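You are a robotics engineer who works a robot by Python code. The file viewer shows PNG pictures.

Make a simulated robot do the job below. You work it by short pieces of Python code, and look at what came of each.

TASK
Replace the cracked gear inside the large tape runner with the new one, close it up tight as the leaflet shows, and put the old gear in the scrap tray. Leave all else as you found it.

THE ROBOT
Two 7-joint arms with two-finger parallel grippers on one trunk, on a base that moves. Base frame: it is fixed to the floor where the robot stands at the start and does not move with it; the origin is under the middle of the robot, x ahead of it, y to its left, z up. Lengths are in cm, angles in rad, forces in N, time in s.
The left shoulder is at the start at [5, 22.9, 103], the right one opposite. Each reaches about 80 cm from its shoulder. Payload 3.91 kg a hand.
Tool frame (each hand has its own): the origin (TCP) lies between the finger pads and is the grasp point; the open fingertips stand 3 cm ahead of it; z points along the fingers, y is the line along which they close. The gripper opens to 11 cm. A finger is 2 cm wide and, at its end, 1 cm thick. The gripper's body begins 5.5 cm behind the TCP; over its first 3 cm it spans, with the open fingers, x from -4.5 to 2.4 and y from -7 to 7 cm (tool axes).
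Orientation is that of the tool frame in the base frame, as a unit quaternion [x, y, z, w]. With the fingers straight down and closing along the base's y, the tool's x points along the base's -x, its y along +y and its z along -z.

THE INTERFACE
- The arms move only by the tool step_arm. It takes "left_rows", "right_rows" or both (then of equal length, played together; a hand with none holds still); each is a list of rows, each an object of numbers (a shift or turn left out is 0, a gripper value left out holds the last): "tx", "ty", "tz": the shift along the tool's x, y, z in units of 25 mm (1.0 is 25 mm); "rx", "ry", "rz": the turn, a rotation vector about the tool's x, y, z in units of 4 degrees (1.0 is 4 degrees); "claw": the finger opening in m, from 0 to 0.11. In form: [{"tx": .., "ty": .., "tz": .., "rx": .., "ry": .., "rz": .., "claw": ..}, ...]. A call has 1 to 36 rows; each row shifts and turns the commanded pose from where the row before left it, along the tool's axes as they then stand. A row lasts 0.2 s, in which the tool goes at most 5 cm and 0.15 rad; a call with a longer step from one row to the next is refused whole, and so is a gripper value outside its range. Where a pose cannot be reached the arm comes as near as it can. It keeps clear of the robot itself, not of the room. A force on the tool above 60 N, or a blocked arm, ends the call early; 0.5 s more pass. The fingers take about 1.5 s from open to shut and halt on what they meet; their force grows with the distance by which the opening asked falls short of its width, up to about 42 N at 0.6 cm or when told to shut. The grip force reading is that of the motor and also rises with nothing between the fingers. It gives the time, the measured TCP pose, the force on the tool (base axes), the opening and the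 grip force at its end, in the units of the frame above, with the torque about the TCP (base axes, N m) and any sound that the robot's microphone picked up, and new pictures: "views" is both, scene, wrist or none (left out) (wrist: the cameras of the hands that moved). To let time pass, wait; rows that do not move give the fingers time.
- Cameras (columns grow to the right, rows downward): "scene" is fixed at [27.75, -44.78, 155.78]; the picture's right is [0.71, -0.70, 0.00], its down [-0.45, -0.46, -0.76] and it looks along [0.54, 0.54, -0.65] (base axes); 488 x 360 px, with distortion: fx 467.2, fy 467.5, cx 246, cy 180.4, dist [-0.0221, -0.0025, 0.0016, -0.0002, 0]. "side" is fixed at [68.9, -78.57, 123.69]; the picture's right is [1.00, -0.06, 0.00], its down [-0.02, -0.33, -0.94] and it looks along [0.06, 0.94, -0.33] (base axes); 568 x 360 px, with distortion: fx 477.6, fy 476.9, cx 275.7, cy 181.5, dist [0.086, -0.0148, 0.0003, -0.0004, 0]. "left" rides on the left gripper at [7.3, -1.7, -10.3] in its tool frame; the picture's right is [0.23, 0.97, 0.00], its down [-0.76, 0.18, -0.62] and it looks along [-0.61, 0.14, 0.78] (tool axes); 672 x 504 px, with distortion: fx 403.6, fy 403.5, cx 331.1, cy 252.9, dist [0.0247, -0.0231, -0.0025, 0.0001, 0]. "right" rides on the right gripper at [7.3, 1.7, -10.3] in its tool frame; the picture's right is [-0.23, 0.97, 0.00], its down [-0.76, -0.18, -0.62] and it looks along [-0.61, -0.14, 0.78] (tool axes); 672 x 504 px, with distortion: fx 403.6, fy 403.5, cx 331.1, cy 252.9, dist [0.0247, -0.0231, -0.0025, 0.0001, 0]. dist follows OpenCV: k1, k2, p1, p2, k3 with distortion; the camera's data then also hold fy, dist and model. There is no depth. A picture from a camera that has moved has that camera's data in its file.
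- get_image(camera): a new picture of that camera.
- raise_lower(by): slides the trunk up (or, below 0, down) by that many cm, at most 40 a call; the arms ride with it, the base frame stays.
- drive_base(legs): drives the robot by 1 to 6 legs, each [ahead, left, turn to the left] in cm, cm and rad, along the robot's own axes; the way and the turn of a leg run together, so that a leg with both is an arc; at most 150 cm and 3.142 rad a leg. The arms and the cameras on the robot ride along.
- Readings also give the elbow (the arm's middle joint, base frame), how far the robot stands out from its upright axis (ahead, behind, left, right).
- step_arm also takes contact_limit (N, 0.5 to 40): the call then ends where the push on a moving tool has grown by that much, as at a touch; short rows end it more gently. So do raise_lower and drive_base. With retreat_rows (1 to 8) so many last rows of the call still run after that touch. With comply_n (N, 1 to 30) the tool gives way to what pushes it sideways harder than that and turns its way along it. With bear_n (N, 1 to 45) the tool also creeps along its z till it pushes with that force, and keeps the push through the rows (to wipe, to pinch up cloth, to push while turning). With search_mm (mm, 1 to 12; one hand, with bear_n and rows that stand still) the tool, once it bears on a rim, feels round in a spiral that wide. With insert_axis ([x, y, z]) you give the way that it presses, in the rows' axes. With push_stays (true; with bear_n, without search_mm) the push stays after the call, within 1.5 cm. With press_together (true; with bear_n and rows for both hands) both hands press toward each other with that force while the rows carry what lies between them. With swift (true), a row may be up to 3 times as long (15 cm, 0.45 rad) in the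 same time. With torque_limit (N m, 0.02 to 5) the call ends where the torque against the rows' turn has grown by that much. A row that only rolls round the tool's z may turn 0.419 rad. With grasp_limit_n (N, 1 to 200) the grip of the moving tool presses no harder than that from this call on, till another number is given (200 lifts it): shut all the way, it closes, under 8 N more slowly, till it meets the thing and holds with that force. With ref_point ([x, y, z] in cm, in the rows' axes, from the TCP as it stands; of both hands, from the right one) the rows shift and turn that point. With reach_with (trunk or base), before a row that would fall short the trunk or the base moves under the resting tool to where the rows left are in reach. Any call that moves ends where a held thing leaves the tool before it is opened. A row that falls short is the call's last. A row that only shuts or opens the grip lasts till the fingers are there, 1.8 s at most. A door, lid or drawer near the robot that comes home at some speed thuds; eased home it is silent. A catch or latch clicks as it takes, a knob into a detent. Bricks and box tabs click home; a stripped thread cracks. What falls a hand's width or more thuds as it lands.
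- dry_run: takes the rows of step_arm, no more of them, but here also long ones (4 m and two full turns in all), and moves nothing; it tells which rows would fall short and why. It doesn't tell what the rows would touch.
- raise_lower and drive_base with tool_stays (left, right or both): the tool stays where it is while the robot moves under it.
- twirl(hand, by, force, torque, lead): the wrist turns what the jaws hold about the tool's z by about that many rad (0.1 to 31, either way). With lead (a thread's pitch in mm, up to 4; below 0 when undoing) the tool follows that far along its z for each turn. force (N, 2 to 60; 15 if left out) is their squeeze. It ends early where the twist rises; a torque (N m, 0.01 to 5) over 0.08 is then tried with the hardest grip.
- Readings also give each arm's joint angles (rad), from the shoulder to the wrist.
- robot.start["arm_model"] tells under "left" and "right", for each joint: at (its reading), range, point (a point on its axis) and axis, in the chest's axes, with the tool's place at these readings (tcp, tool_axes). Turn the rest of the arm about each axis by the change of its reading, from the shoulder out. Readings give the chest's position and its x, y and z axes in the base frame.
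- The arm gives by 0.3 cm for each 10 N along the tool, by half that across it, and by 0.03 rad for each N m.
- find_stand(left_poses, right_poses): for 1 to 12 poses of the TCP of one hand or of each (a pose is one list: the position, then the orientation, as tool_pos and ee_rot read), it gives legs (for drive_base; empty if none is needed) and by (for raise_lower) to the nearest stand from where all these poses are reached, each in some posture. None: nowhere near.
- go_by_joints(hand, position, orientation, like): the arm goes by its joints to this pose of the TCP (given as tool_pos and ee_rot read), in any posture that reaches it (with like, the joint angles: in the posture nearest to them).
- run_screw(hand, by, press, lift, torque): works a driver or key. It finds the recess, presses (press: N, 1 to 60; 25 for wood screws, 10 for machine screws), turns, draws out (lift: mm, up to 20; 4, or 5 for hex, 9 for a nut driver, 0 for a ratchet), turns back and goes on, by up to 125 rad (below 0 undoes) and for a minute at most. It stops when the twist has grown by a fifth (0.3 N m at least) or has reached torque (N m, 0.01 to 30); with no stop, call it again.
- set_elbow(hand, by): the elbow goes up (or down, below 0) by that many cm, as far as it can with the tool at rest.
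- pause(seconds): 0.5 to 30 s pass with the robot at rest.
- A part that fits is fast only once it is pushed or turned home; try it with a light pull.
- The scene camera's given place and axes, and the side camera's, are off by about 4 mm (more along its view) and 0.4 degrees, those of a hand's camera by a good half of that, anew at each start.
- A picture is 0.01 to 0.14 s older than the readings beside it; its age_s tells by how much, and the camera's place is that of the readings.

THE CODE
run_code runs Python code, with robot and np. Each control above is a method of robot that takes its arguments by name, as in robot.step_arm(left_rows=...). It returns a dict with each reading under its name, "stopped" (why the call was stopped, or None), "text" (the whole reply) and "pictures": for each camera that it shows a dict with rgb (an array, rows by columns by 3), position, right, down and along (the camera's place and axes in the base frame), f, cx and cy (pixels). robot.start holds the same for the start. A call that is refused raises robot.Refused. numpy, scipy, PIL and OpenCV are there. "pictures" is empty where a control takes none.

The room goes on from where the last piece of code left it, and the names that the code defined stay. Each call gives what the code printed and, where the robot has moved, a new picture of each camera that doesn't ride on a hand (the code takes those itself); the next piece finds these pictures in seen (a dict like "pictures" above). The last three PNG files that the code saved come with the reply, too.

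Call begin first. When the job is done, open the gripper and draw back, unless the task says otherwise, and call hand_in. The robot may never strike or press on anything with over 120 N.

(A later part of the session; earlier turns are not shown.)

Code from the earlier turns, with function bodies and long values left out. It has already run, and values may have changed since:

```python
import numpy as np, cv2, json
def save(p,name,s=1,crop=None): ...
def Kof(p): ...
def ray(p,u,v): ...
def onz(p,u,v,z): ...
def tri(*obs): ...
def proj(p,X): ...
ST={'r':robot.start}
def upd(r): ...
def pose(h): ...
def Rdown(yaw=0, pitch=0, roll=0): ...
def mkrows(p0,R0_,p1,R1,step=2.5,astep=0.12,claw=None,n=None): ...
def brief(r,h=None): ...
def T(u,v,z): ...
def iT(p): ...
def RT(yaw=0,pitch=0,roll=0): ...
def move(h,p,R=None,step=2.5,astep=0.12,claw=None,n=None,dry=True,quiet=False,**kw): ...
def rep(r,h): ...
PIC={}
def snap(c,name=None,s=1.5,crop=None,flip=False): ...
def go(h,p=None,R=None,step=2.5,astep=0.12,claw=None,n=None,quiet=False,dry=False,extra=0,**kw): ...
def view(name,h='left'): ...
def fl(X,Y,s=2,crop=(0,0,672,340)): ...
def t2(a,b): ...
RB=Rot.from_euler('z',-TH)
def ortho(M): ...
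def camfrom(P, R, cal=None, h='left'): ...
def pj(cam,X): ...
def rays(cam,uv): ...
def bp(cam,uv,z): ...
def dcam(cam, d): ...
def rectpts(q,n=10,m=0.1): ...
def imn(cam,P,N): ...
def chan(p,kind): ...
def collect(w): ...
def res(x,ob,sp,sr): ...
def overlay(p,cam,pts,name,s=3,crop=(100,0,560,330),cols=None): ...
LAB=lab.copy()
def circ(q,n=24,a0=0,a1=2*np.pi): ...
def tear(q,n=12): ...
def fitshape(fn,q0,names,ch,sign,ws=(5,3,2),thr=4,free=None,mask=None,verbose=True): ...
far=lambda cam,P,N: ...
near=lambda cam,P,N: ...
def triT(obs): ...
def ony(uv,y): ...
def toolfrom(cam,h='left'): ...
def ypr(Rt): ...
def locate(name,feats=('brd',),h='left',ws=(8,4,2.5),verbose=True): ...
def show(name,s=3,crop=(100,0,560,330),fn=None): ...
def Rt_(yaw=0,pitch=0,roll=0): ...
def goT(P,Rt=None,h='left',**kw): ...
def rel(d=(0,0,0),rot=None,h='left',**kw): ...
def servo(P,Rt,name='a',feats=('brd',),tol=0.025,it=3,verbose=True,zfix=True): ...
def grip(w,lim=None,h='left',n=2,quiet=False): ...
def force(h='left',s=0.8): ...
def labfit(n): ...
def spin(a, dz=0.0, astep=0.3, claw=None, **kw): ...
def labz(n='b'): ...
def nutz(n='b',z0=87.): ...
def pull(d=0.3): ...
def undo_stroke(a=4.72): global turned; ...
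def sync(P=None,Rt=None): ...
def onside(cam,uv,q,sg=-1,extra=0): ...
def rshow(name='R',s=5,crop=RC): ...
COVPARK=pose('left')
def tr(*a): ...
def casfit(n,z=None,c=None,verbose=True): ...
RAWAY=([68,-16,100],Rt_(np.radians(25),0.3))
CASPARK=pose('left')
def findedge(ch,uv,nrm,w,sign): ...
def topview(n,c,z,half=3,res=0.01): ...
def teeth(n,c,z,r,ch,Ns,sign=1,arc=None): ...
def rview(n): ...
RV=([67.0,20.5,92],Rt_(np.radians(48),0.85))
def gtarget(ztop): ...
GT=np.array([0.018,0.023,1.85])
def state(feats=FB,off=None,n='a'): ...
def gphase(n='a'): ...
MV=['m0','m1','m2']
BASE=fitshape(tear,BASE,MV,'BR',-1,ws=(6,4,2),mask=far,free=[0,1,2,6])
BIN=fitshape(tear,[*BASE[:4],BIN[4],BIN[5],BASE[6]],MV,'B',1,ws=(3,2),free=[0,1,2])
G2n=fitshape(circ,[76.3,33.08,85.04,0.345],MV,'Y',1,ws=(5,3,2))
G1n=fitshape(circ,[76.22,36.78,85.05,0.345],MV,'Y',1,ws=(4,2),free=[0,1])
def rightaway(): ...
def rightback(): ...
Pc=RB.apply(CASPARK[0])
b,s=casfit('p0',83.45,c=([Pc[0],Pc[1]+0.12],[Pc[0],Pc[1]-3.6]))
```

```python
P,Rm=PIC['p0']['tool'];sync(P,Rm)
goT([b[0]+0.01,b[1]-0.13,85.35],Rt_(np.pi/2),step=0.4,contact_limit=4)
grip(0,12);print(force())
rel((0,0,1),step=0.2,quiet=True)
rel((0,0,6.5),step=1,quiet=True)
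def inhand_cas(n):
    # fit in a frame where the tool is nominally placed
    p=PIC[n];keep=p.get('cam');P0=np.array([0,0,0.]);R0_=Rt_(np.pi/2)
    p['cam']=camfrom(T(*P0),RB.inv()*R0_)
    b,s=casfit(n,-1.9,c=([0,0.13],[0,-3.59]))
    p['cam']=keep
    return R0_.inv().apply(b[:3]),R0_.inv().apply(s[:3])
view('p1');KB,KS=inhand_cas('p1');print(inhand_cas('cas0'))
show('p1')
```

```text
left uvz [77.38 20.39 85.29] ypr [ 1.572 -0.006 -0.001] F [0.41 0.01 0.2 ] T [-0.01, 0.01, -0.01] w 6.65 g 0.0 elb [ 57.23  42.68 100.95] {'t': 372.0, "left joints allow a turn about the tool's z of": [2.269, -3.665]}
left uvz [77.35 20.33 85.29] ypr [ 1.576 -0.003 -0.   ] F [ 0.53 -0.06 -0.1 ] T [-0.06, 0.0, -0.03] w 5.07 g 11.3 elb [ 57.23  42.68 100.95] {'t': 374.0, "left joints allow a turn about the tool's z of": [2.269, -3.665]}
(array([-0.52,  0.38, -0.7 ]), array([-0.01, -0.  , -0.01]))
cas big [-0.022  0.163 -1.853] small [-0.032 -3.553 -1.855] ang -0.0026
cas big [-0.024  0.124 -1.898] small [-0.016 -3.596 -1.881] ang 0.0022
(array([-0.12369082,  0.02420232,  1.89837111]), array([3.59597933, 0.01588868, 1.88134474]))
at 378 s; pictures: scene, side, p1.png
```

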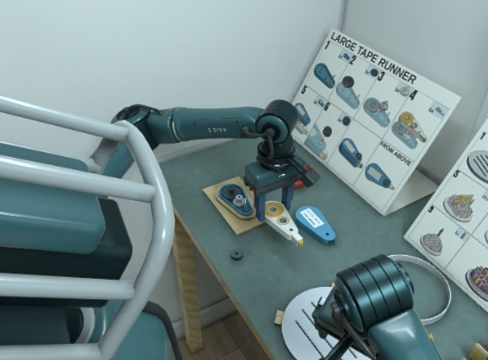

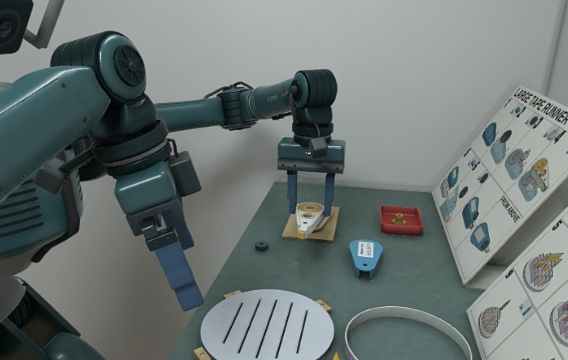

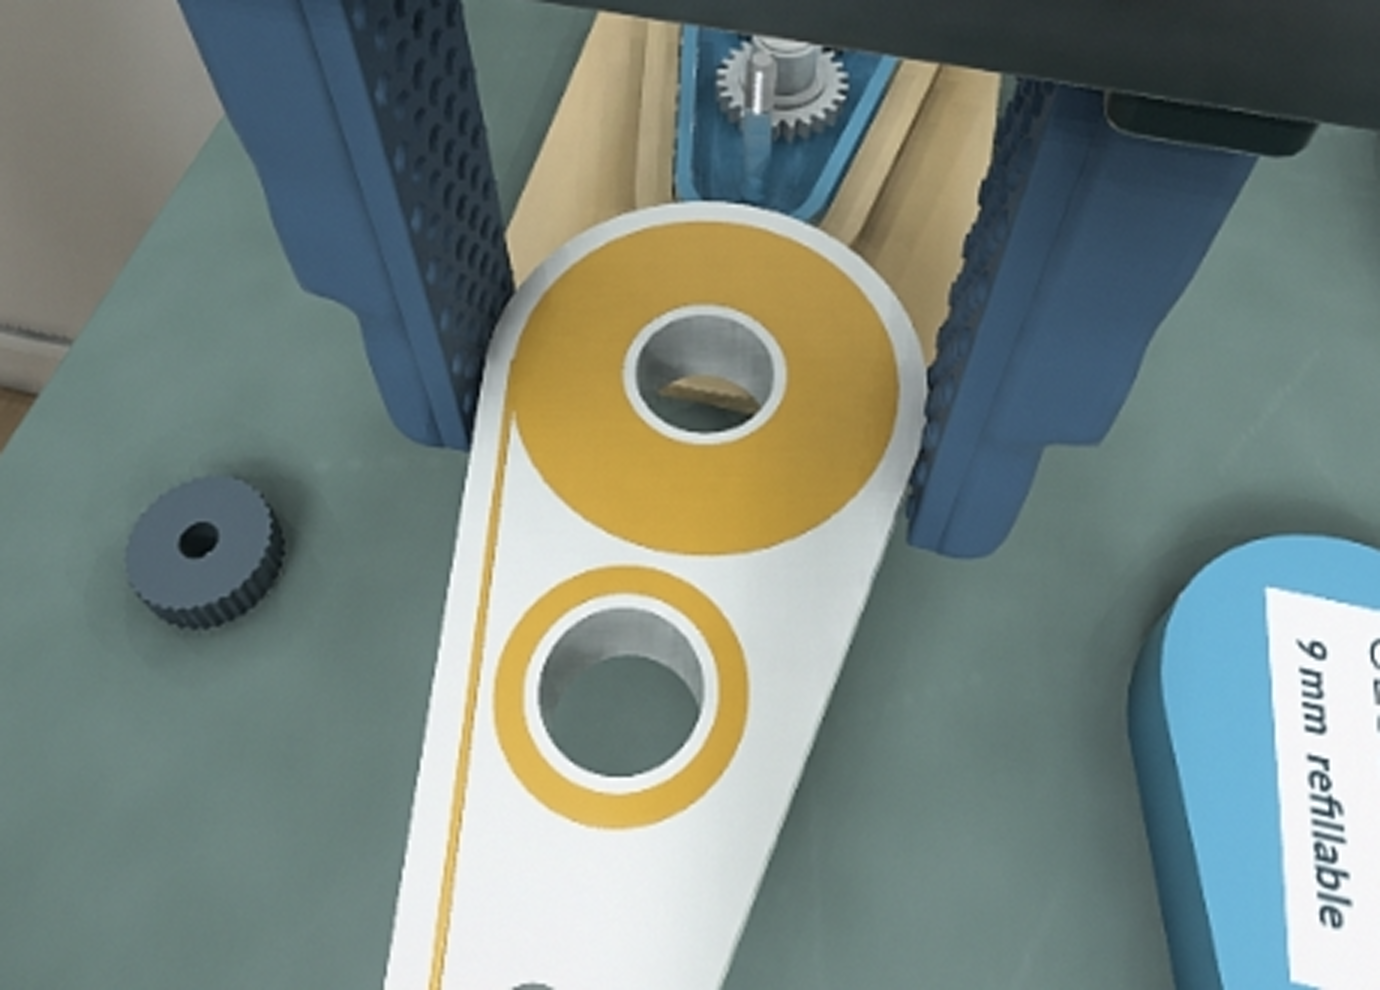

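```python
KH=KB+(KS-KB)/np.linalg.norm(KS-KB)*6.637
RKn=Rt_(np.pi/2+0.003+0.0026)
def ktarget(ztop): return np.array([76.285,36.785,ztop])-RKn.apply(KB)
goT([*ktarget(90)[:2],92.7],RKn,dry=True,step=1.5,quiet=True)
goT(ktarget(88.75),RKn,step=0.6,quiet=True)
rightback()
servo(ktarget(88.7),RKn,it=3,tol=0.04)
P,Rm=PIC['a']['tool'];print([(P+Rm.apply(k)).round(3) for k in (KB,KS,KH)],iT(pose('left')[0]))
show('a')
view('R0','right');show('R0',6,(240,110,480,260))
```

```text
servo 3 tool [76.304 36.57  90.502] ypr [1.5782 0.0104 0.0028] err [0.004 0.052 0.051]
[array([76.276, 36.752, 88.65 ]), array([76.294, 33.037, 88.61 ]), array([76.308, 30.115, 88.579])] [76.3  36.53 90.5 ]
at 387 s; pictures: scene, side, a.png, R0.png
```

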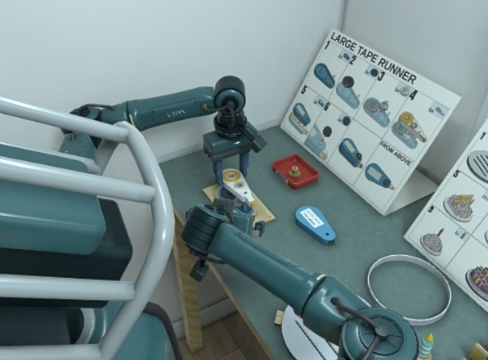

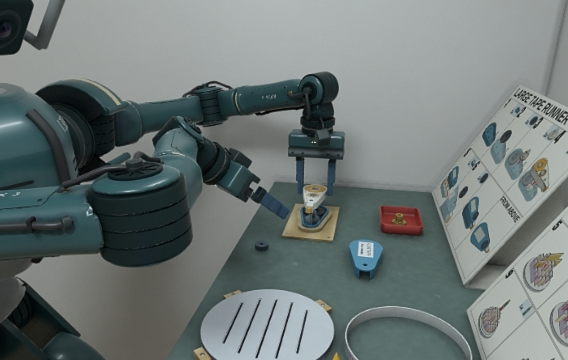

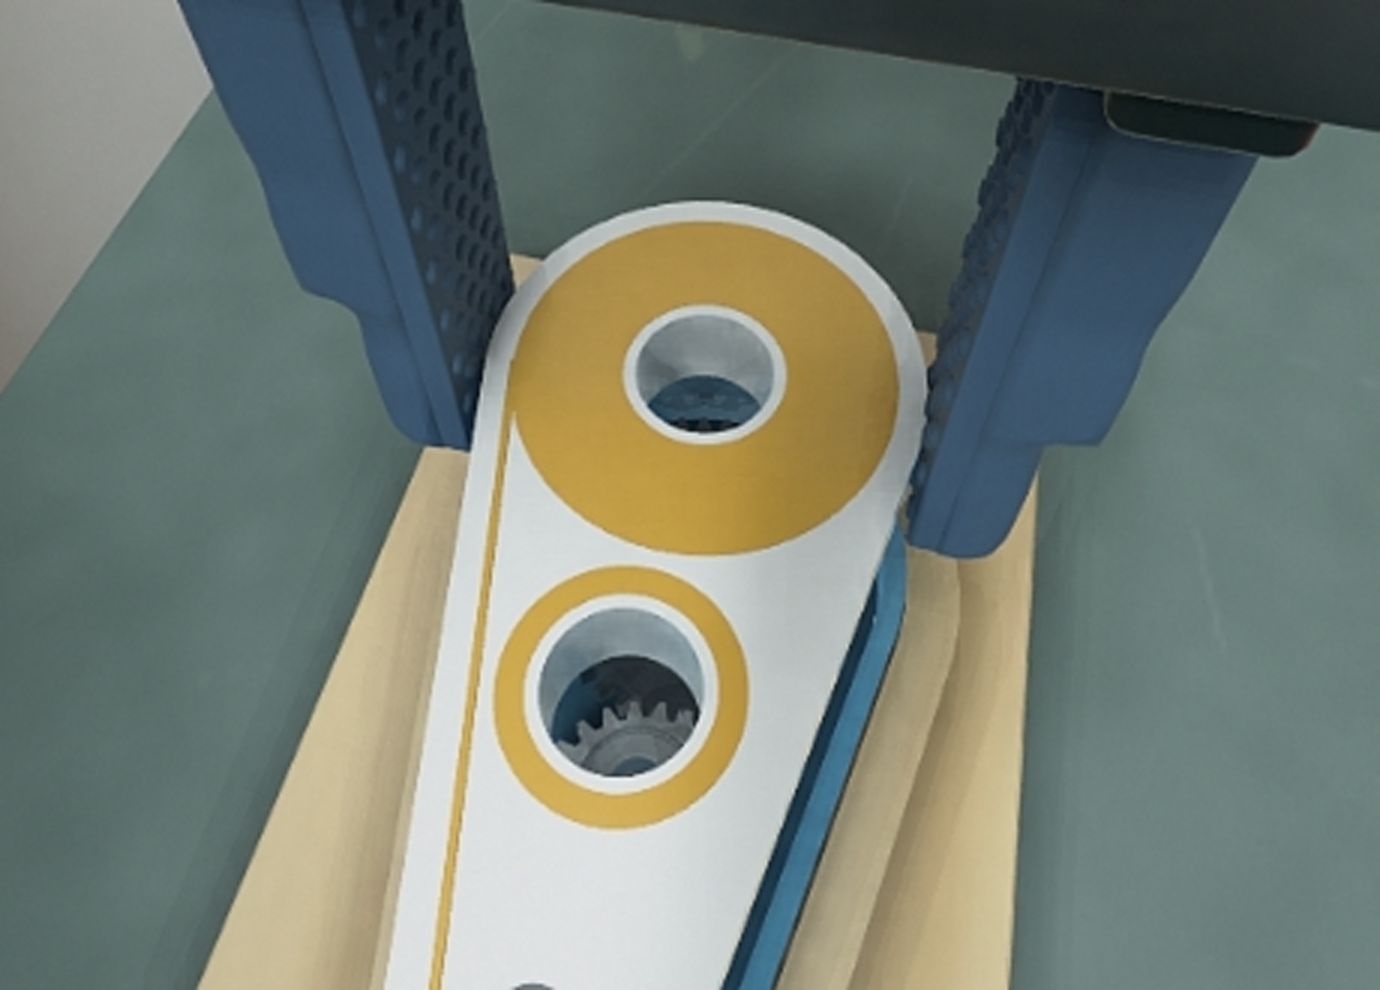

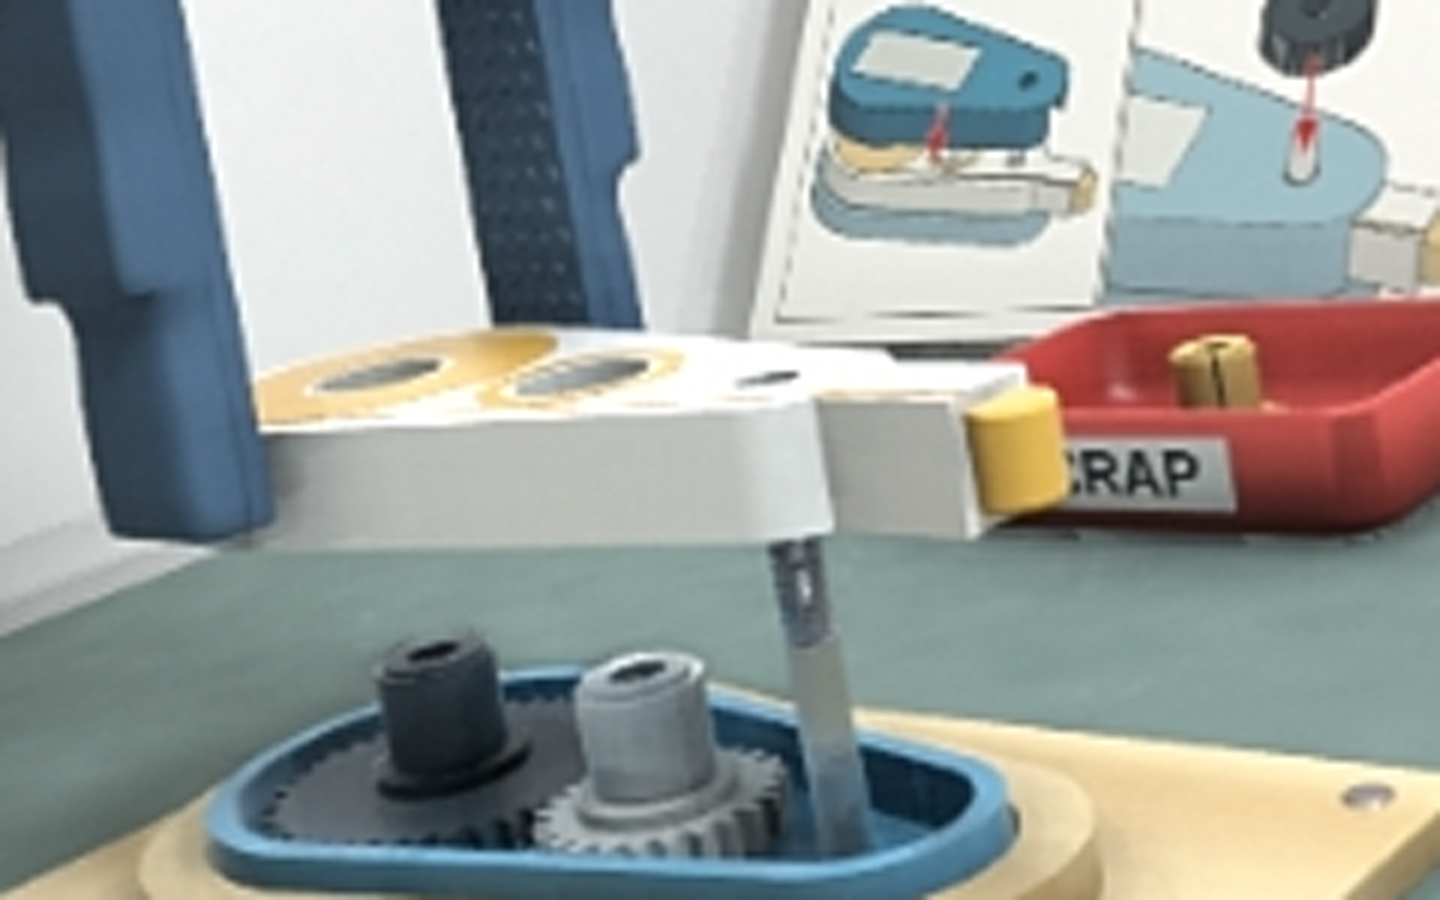

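```python
def kstate():
    view('a');P,Rm=locate('a',verbose=False);r=ST['r']
    X=[(P+Rm.apply(k)).round(3) for k in (KB,KH)];print('  ',X,'ypr',ypr(Rm).round(3),'F',iT(r['left_force']),r['left_torque'],r.get('sound'))
    return P,Rm
def stage(tgt,Rt,st,lim=2.5,step=0.1,gain=0.7):
    P,Rm=PIC['a']['tool'];e=tgt-P;er=(Rt*Rm.inv()).as_rotvec()
    assert np.abs(e[:2]).max()<0.3
    r=rel((e[0]*gain,e[1]*gain,e[2]),er*0.5,step=step,contact_limit=lim,quiet=True);st();return r
for z in (87.7,86.7):
    r=stage(ktarget(z),RKn,kstate)
    if r['stopped']: break
show('a');view('R0','right');show('R0',6,(240,90,480,240))
```

```text
[array([76.333, 36.794, 87.725]), array([76.367, 30.158, 87.698])] ypr [ 1.578  0.004 -0.003] F [-0.28 -0.49 -0.7 ] [0.01, 0.02, 0.0] None
   [array([76.341, 36.792, 86.724]), array([76.376, 30.155, 86.742])] ypr [ 1.579 -0.003 -0.001] F [ 0.27 -0.24 -1.  ] [0.03, 0.0, 0.0] None
at 392 s; pictures: scene, side, a.png, R0.png
```

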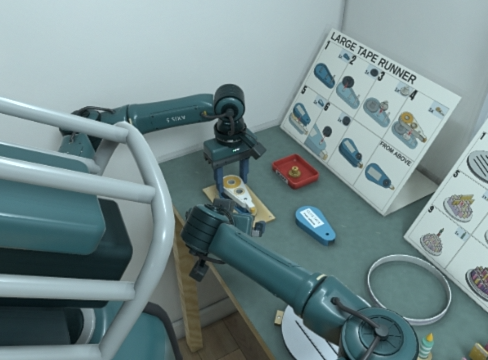

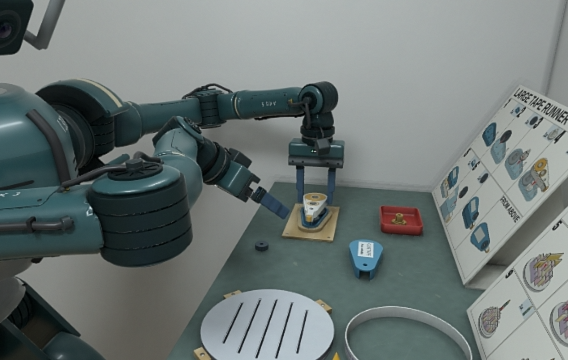

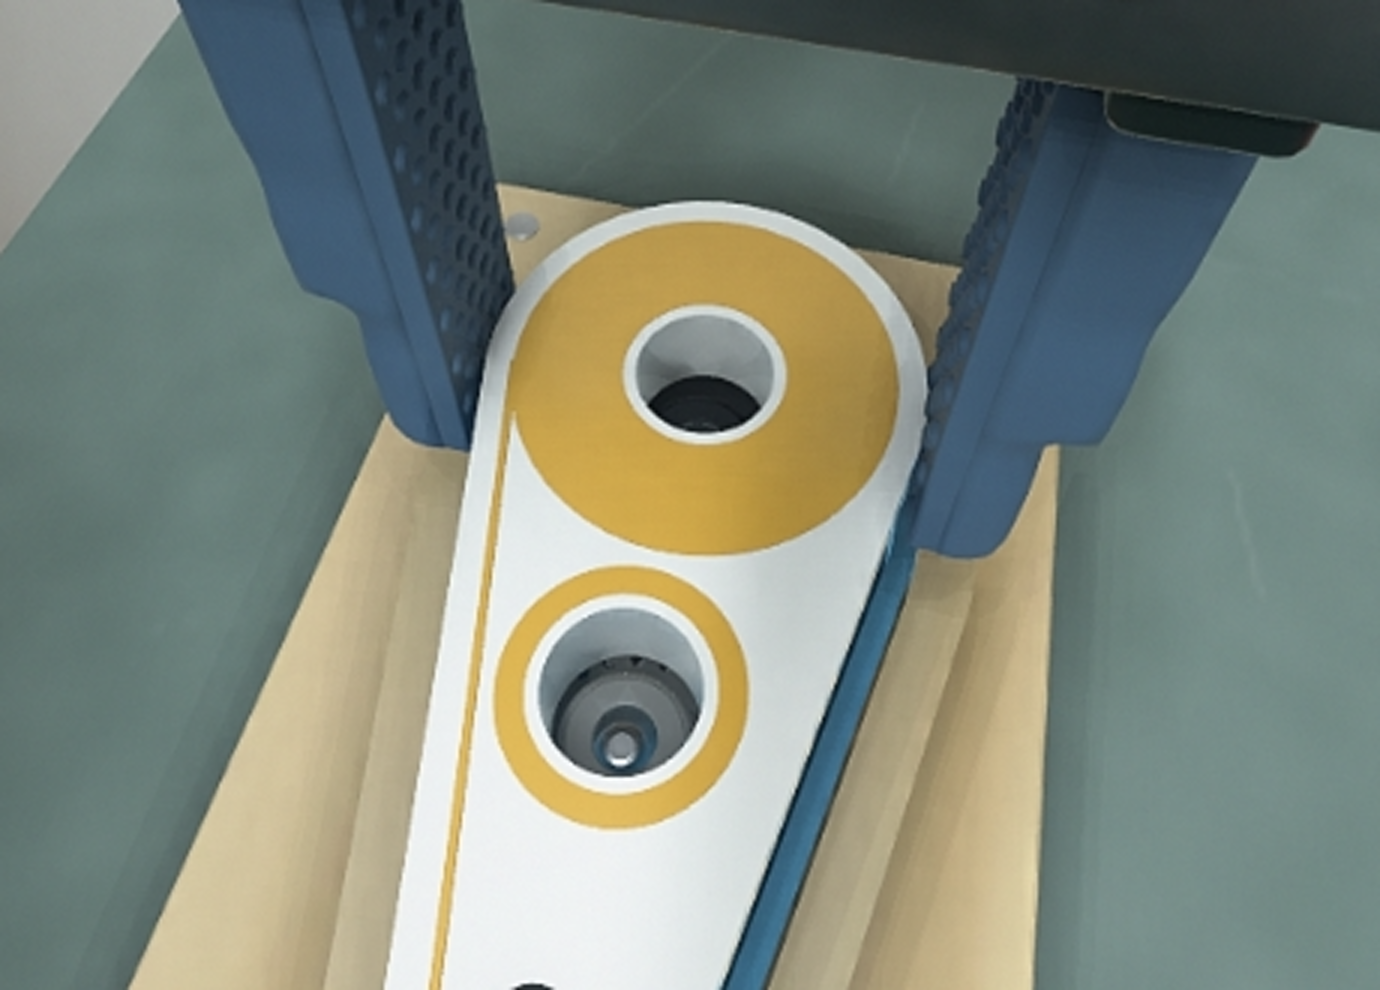

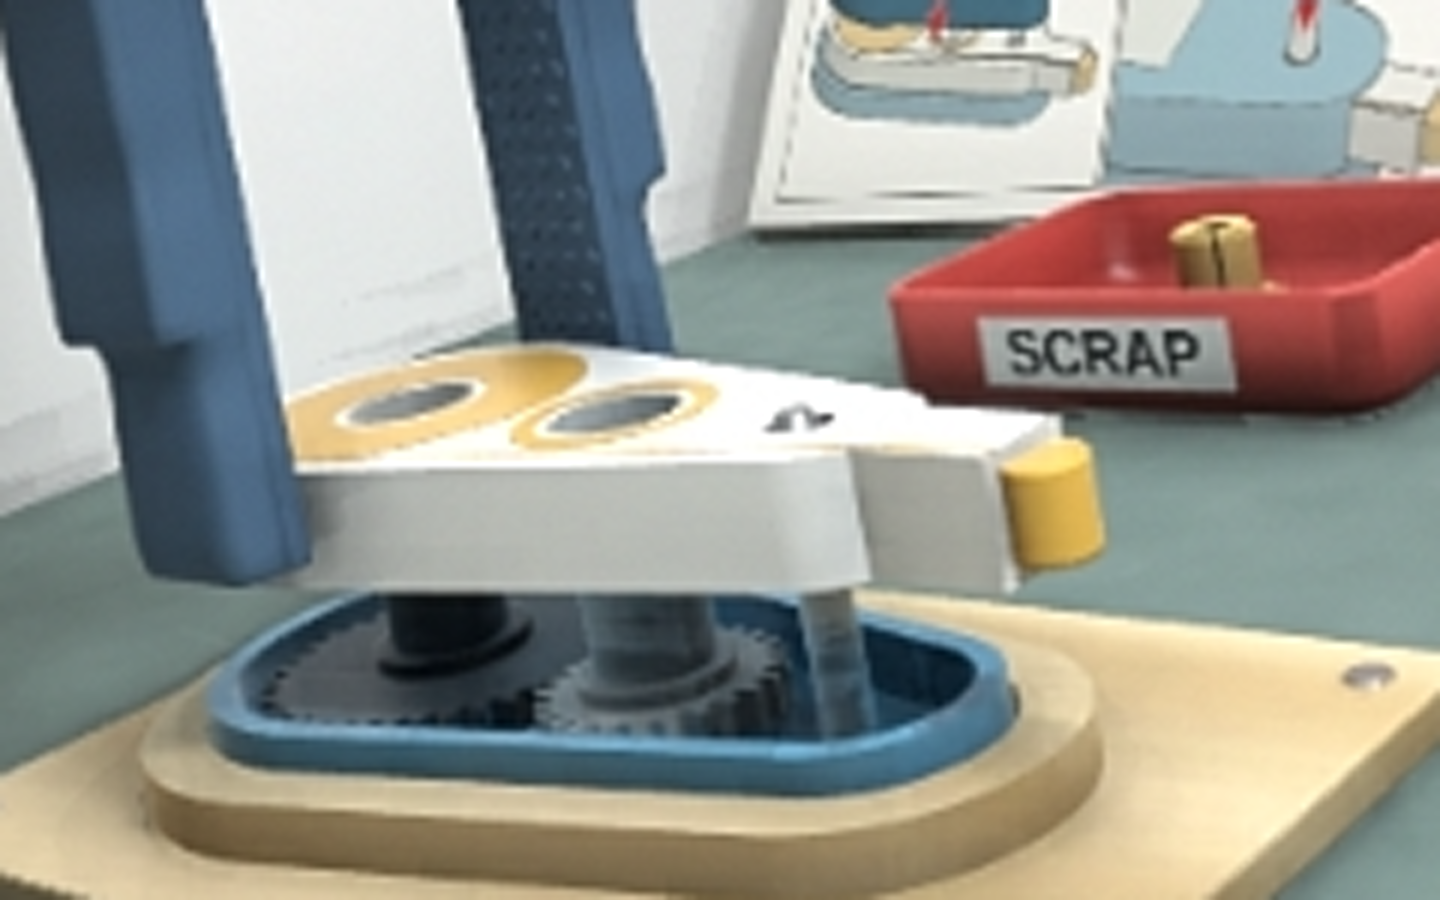

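```python
for z in (86.1,85.5,85.02):
    r=stage(ktarget(z),RKn,kstate,step=0.06)
    if r['stopped']: break
print(force())
show('a');view('R0','right');show('R0',6,(240,90,480,240))
```

```text
[array([76.326, 36.743, 86.098]), array([76.36 , 30.106, 86.114])] ypr [ 1.578 -0.003 -0.001] F [0.26 0.17 0.3 ] [0.02, -0.02, 0.0] None
   [array([76.326, 36.759, 85.469]), array([76.304, 30.122, 85.484])] ypr [ 1.57  -0.003  0.   ] F [-0.28 -0.49 -0.5 ] [0.0, 0.01, 0.0] None
left uvz [76.29 36.53 87.  ] ypr [ 1.576  0.002 -0.001] F [0.38 0.52 2.2 ] T [-0.02, -0.02, -0.02] w 5.07 g 10.8 elb [ 49.08  48.59 101.63] {'stopped': "stopped in row 8 (left hand): the force on the tool changed by as much as was asked; the commanded pose now lies on the row's line, as far along as the tool got", 't': 399.3, "left joints allow a turn about the tool's z of": [1.92, -4.014], 'stopped in row 8 (left hand)': "the force on the tool changed by as much as was asked; the commanded pose now lies on the row's line, as far along as the tool got"}
   [array([76.307, 36.768, 85.146]), array([76.327, 30.131, 85.124])] ypr [ 1.576  0.003 -0.   ] F [0.38 0.52 2.2 ] [-0.02, -0.02, -0.02] None
(array([-0.64, -0.69,  0.6 ]), array([-0.  , -0.02, -0.02]))
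at 400 s; pictures: scene, side, a.png, R0.png
```

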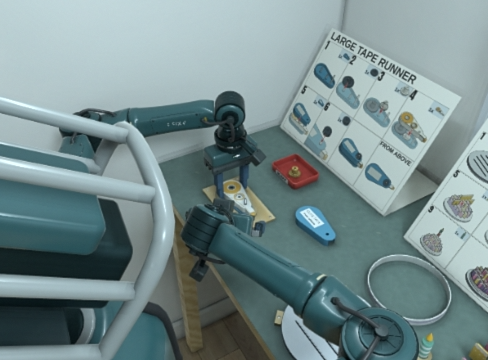

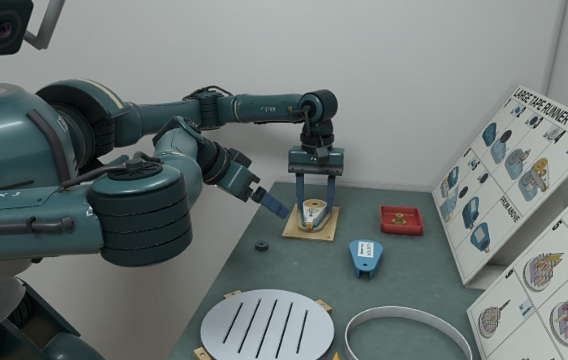

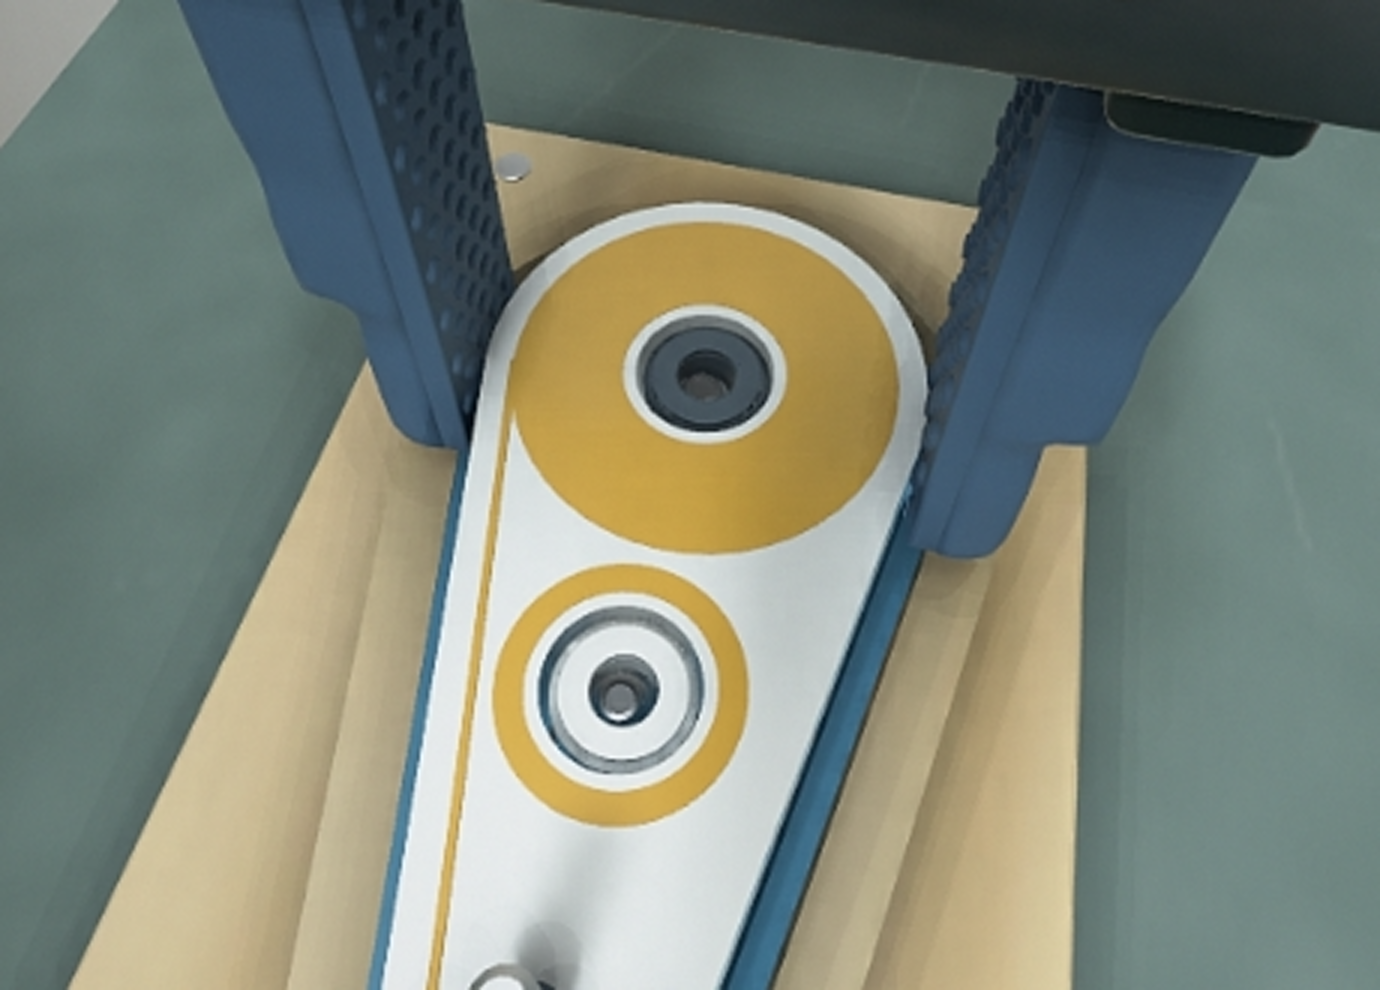

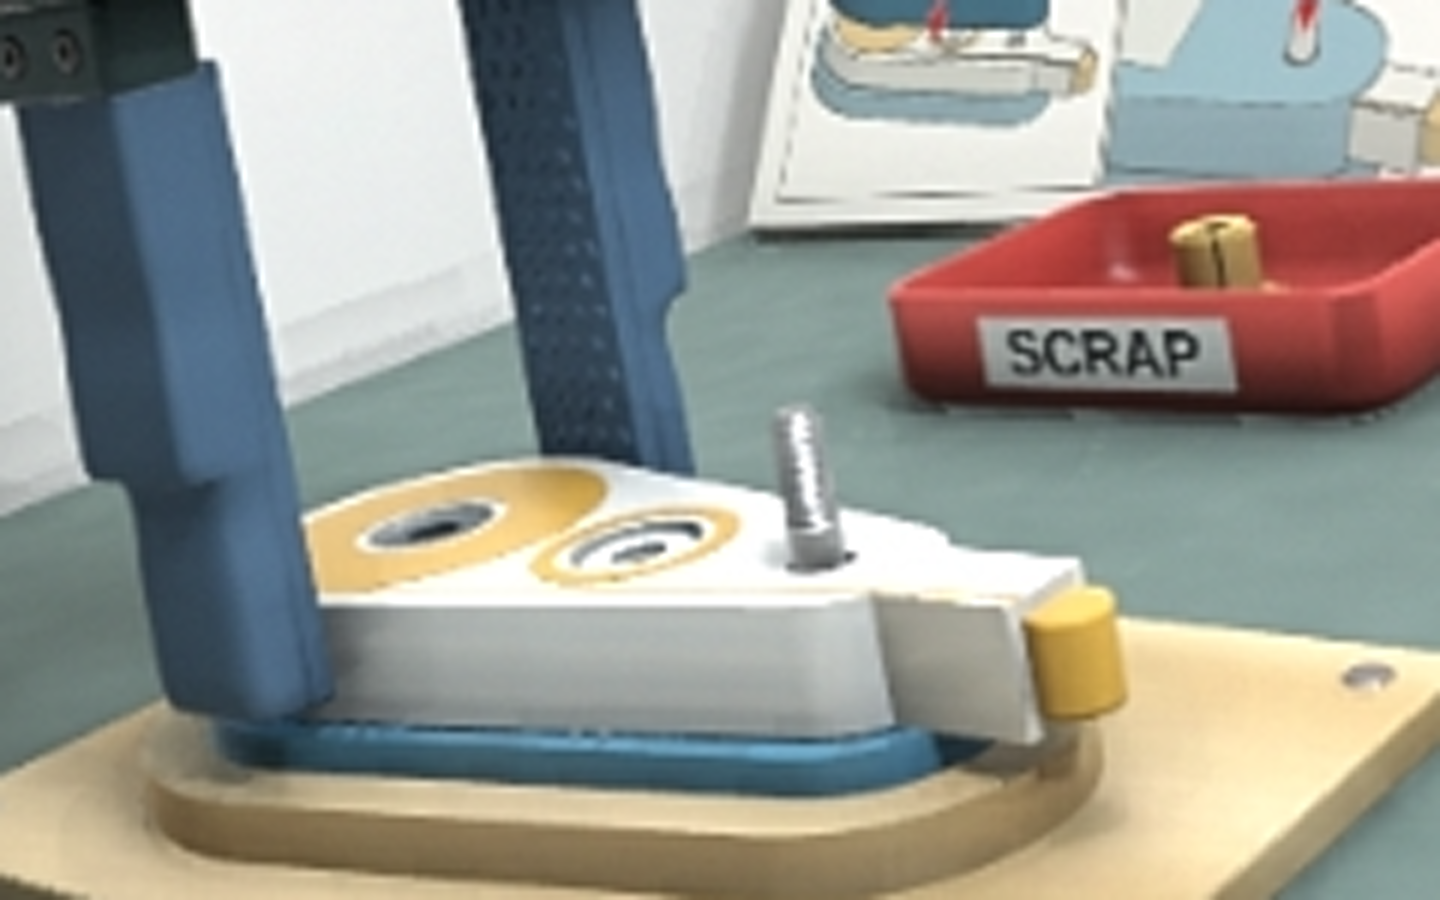

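```python
grip(0.066,quiet=True)
view('a');sync(*locate('a'))
rel((0,0,4.5),step=0.7,quiet=True)
goT([76.25,33.5,92],Rt_(np.pi/2),claw=0.08,quiet=True,dry=True);view('q0');locate('q0')
goT([76.25,33.5,92],Rt_(np.pi),quiet=True,dry=True);view('q1');locate('q1');show('q1')
QV=['q0','q1']
B2=fitshape(circ,[76.3,36.77,85.144,2.255],QV,'BR',1,ws=(6,3,2),free=[0,1,2])
S2=fitshape(circ,[76.3,33.05,85.144,1.249],QV,'BR',1,ws=(6,3,2),free=[0,1,2])
ST3=fitshape(circ,[76.3,30.15,86.867,0.198],QV,'Y',-1,ws=(3,2),free=[0,1])
rightaway()
Pv=RB.apply(COVPARK[0])
goT([84,30,93],Rt_(np.pi*0.7),quiet=True,dry=True)
goT([Pv[0],Pv[1],92],Rt_(np.pi/2),claw=0.075,quiet=True,dry=True)
goT([Pv[0],Pv[1],87.8],step=1,quiet=True,extra=1)
rview('v0')
qv=fitshape(lambda q:rectpts(q,12),[Pv[0],Pv[1]-0.85,0,LAB[3],LAB[4],84.0],['v0'],'R',-1,ws=(9,5,3),free=[0,1,2,5],thr=12)
overlay(PIC['v0'],PIC['v0']['cam'],[rectpts(qv)[0]],'o.png')
print(iT(pose('left')[0]))
```

```text
a tool [76.328 36.596 87.   ] ypr [ 1.5761  0.0032 -0.0009] d [ 0.035  0.069  0.     0.002  0.    -0.   ] n [51] med 0.05
q0 tool [76.346 33.467 92.024] ypr [ 1.5681  0.0029 -0.0003] d [-0.023 -0.037 -0.106 -0.002  0.001  0.002] n [78] med 0.05
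q1 tool [76.241 33.506 92.016] ypr [3.1403 0.0024 0.0019] d [-0.03   0.028 -0.024  0.     0.001 -0.   ] n [81] med 0.05
[76.306 36.787 85.155  2.255] n 48 med 0.08
[76.312 33.071 85.161  1.249] n 48 med 0.05
[76.289 30.167 86.867  0.198] n 20 med 0.13
[87.431 20.174  0.003  1.309  2.815 84.   ] n 48 med 0.04
[87.52 20.95 87.86]
at 417 s; pictures: scene, side, q1.png, o.png
```

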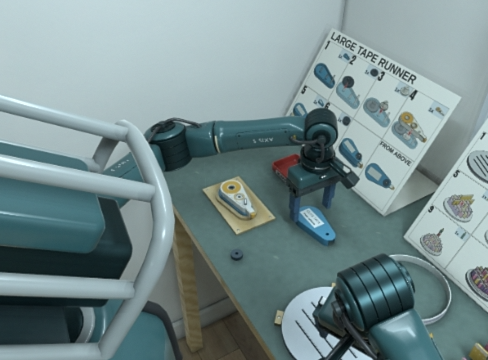

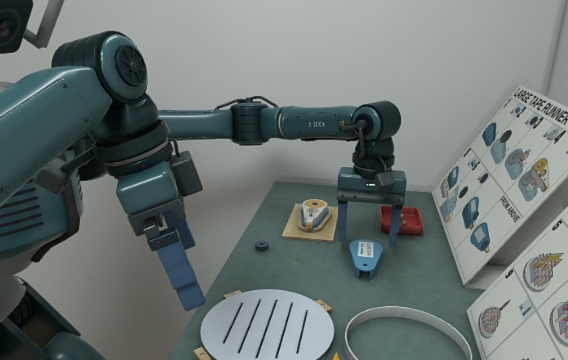

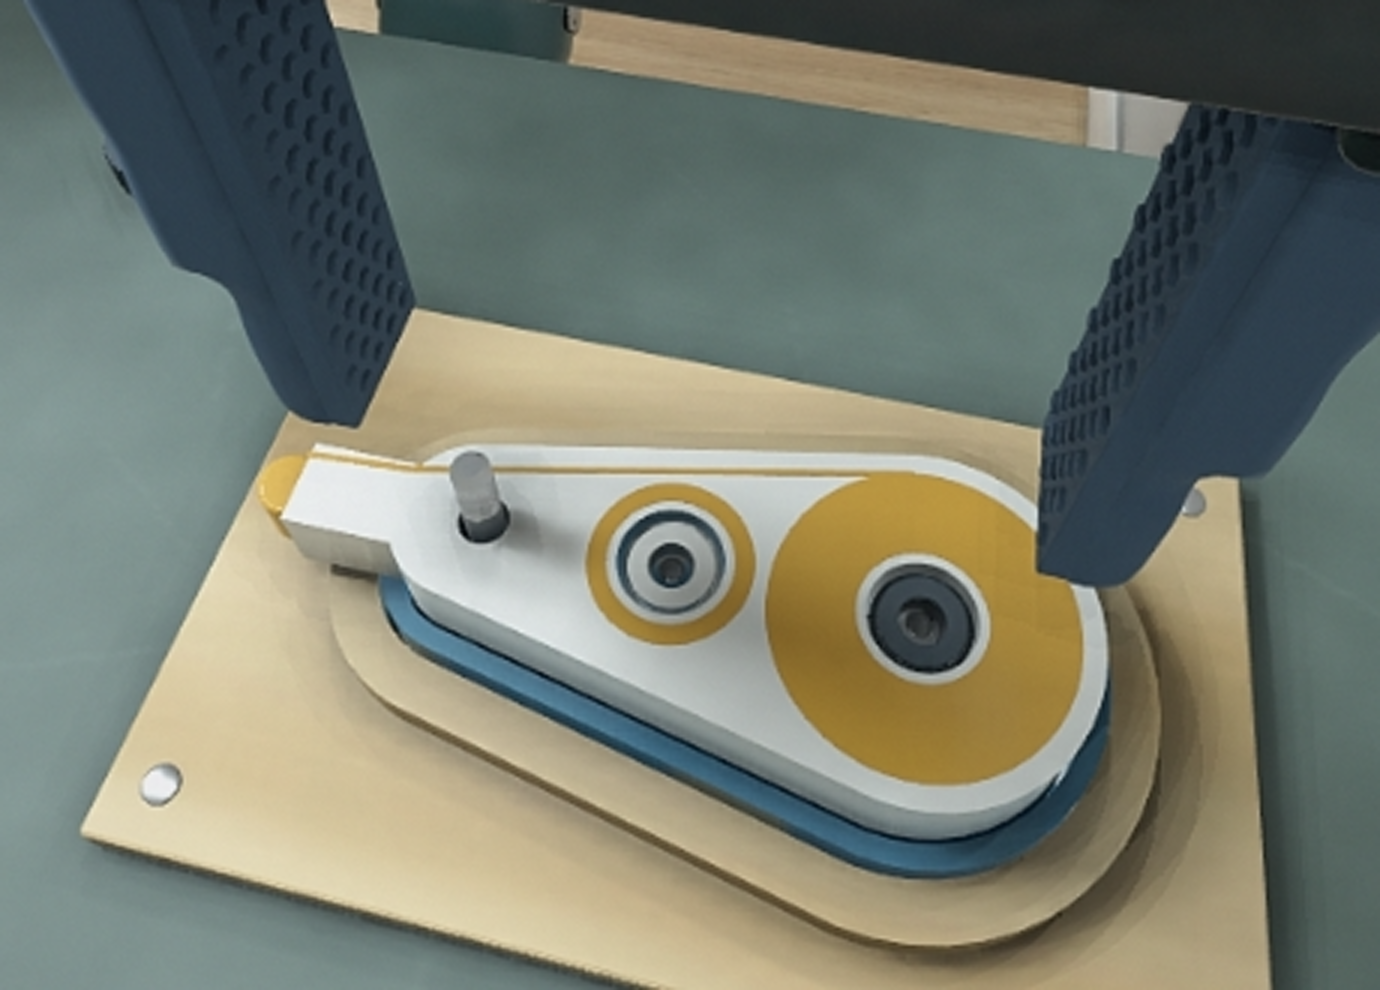

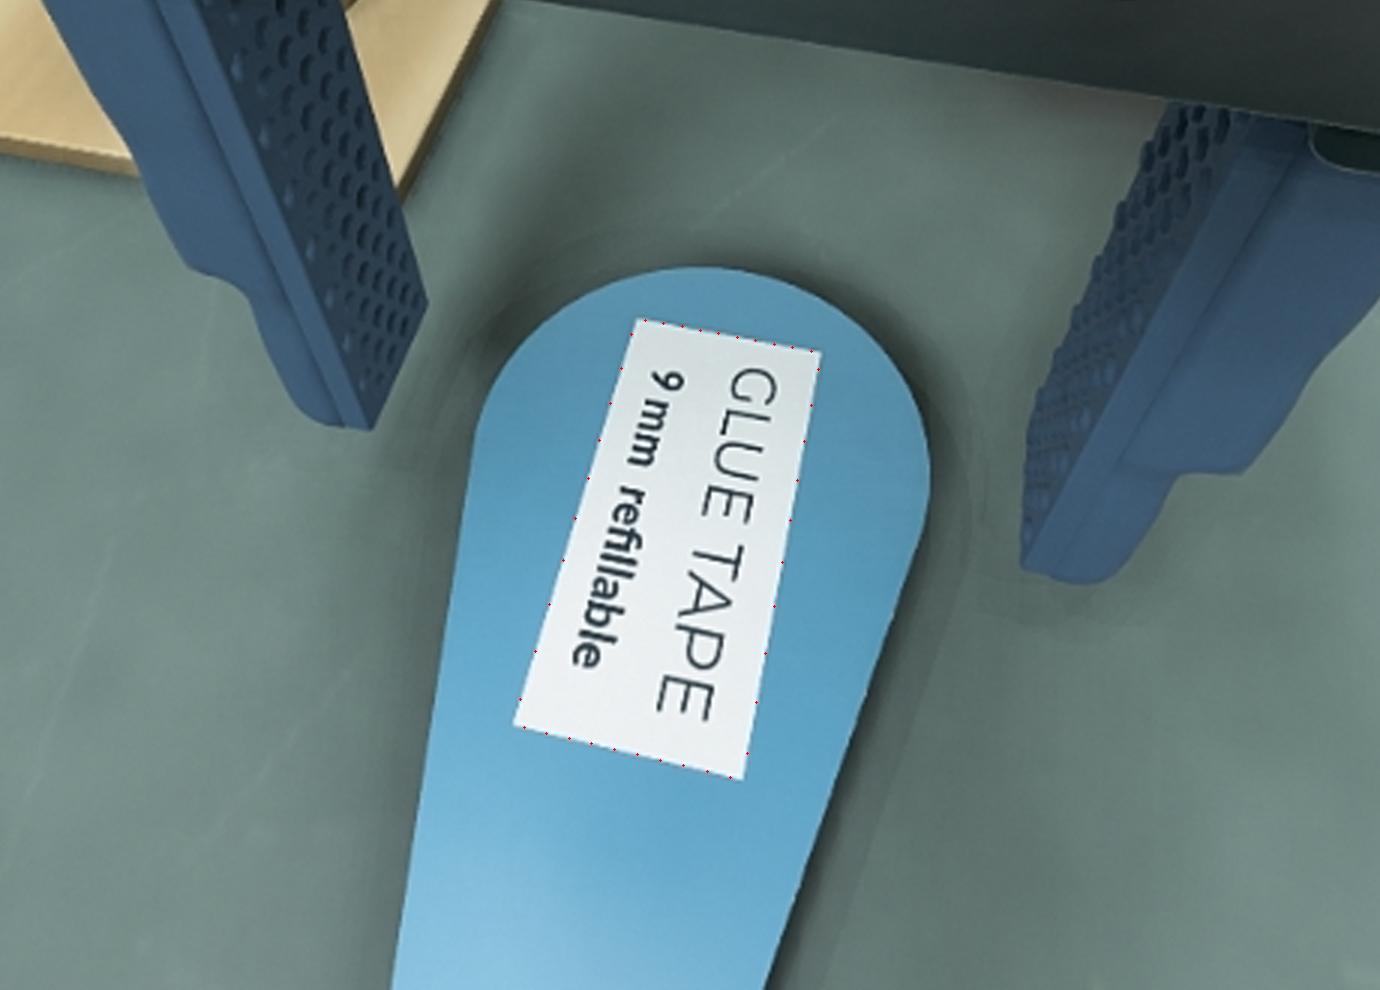

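```python
sync()
goT([qv[0],qv[1]+0.83,85.45],Rt_(np.pi/2+0.002),step=0.4,contact_limit=4)
grip(0,12);print(force())
rel((0,0,1),step=0.2,quiet=True)
rel((0,0,6.5),step=1,quiet=True)
def inhand_cov(n):
    p=PIC[n];keep=p.get('cam');R0_=Rt_(np.pi/2)
    p['cam']=camfrom(T(0,0,0),RB.inv()*R0_)
    q=fitshape(lambda q:rectpts(q,12),[0,-0.83,0,LAB[3],LAB[4],-1.43],[n],'R',-1,ws=(9,5,3),free=[0,1,2,5],thr=12)
    p['cam']=keep
    return R0_.inv().apply([q[0],q[1],q[5]]),q[2]
inhand_cov('cov0');view('v1');CL,ca=inhand_cov('v1')
CH=CL+Rt_(np.pi/2).inv().apply([5.617*np.sin(ca),-5.617*np.cos(ca),0])
RVn=Rt_(np.pi/2+0.002-ca)
def vtarget(z): return np.array([76.29,35.784,z])-RVn.apply(CL)
goT([84,33,93.2],RVn,dry=True,step=1.5,quiet=True)
goT([*vtarget(90)[:2],93],RVn,dry=True,step=1.5,quiet=True)
goT(vtarget(89.3),RVn,step=0.6,quiet=True)
rightback()
servo(vtarget(89.1),RVn,it=3,tol=0.04)
def vstate():
    view('a');P,Rm=locate('a',verbose=False);r=ST['r']
    X=[(P+Rm.apply(k)).round(3) for k in (CL,CH)];print('  ',X,'ypr',ypr(Rm).round(3),'F',iT(r['left_force']),r['left_torque'],r.get('sound'),'read',iT(r['left_tool_pos']),P.round(2))
    return P,Rm
vstate()
show('a');view('R0','right');show('R0',6,(240,110,480,260))
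```

```text
left uvz [87.46 21.21 85.4 ] ypr [ 1.576 -0.006 -0.005] F [ 0.73 -0.01 -0.5 ] T [0.0, -0.02, 0.0] w 7.61 g 0.1 elb [ 62.17  36.9  100.87] {'t': 419.3, "left joints allow a turn about the tool's z of": [1.92, -4.014]}
left uvz [87.46 21.21 85.42] ypr [ 1.576 -0.006 -0.005] F [-0.97  0.15 -1.1 ] T [-0.01, -0.03, -0.02] w 5.86 g 11.7 elb [ 62.17  36.9  100.87] {'t': 421.3, "left joints allow a turn about the tool's z of": [1.92, -4.014]}
(array([-0.07, -0.12, -0.1 ]), array([ 0.02, -0.03, -0.01]))
[-0.02  -0.833  0.003  1.309  2.815 -1.429] n 48 med 0.04
[-0.025 -0.955 -0.005  1.309  2.815 -1.386] n 48 med 0.06
servo 3 tool [76.288 36.837 90.507] ypr [ 1.5812  0.0022 -0.0021] err [ 0.02  -0.097 -0.02 ]
   [array([76.276, 35.884, 89.118]), array([76.306, 30.267, 89.106])] ypr [ 1.581  0.002 -0.002] F [ 0.39 -0.31 -0.3 ] [-0.02, -0.02, -0.01] None read [76.41 36.84 90.53] [76.29 36.84 90.51]
at 436 s; pictures: scene, side, a.png, R0.png
```

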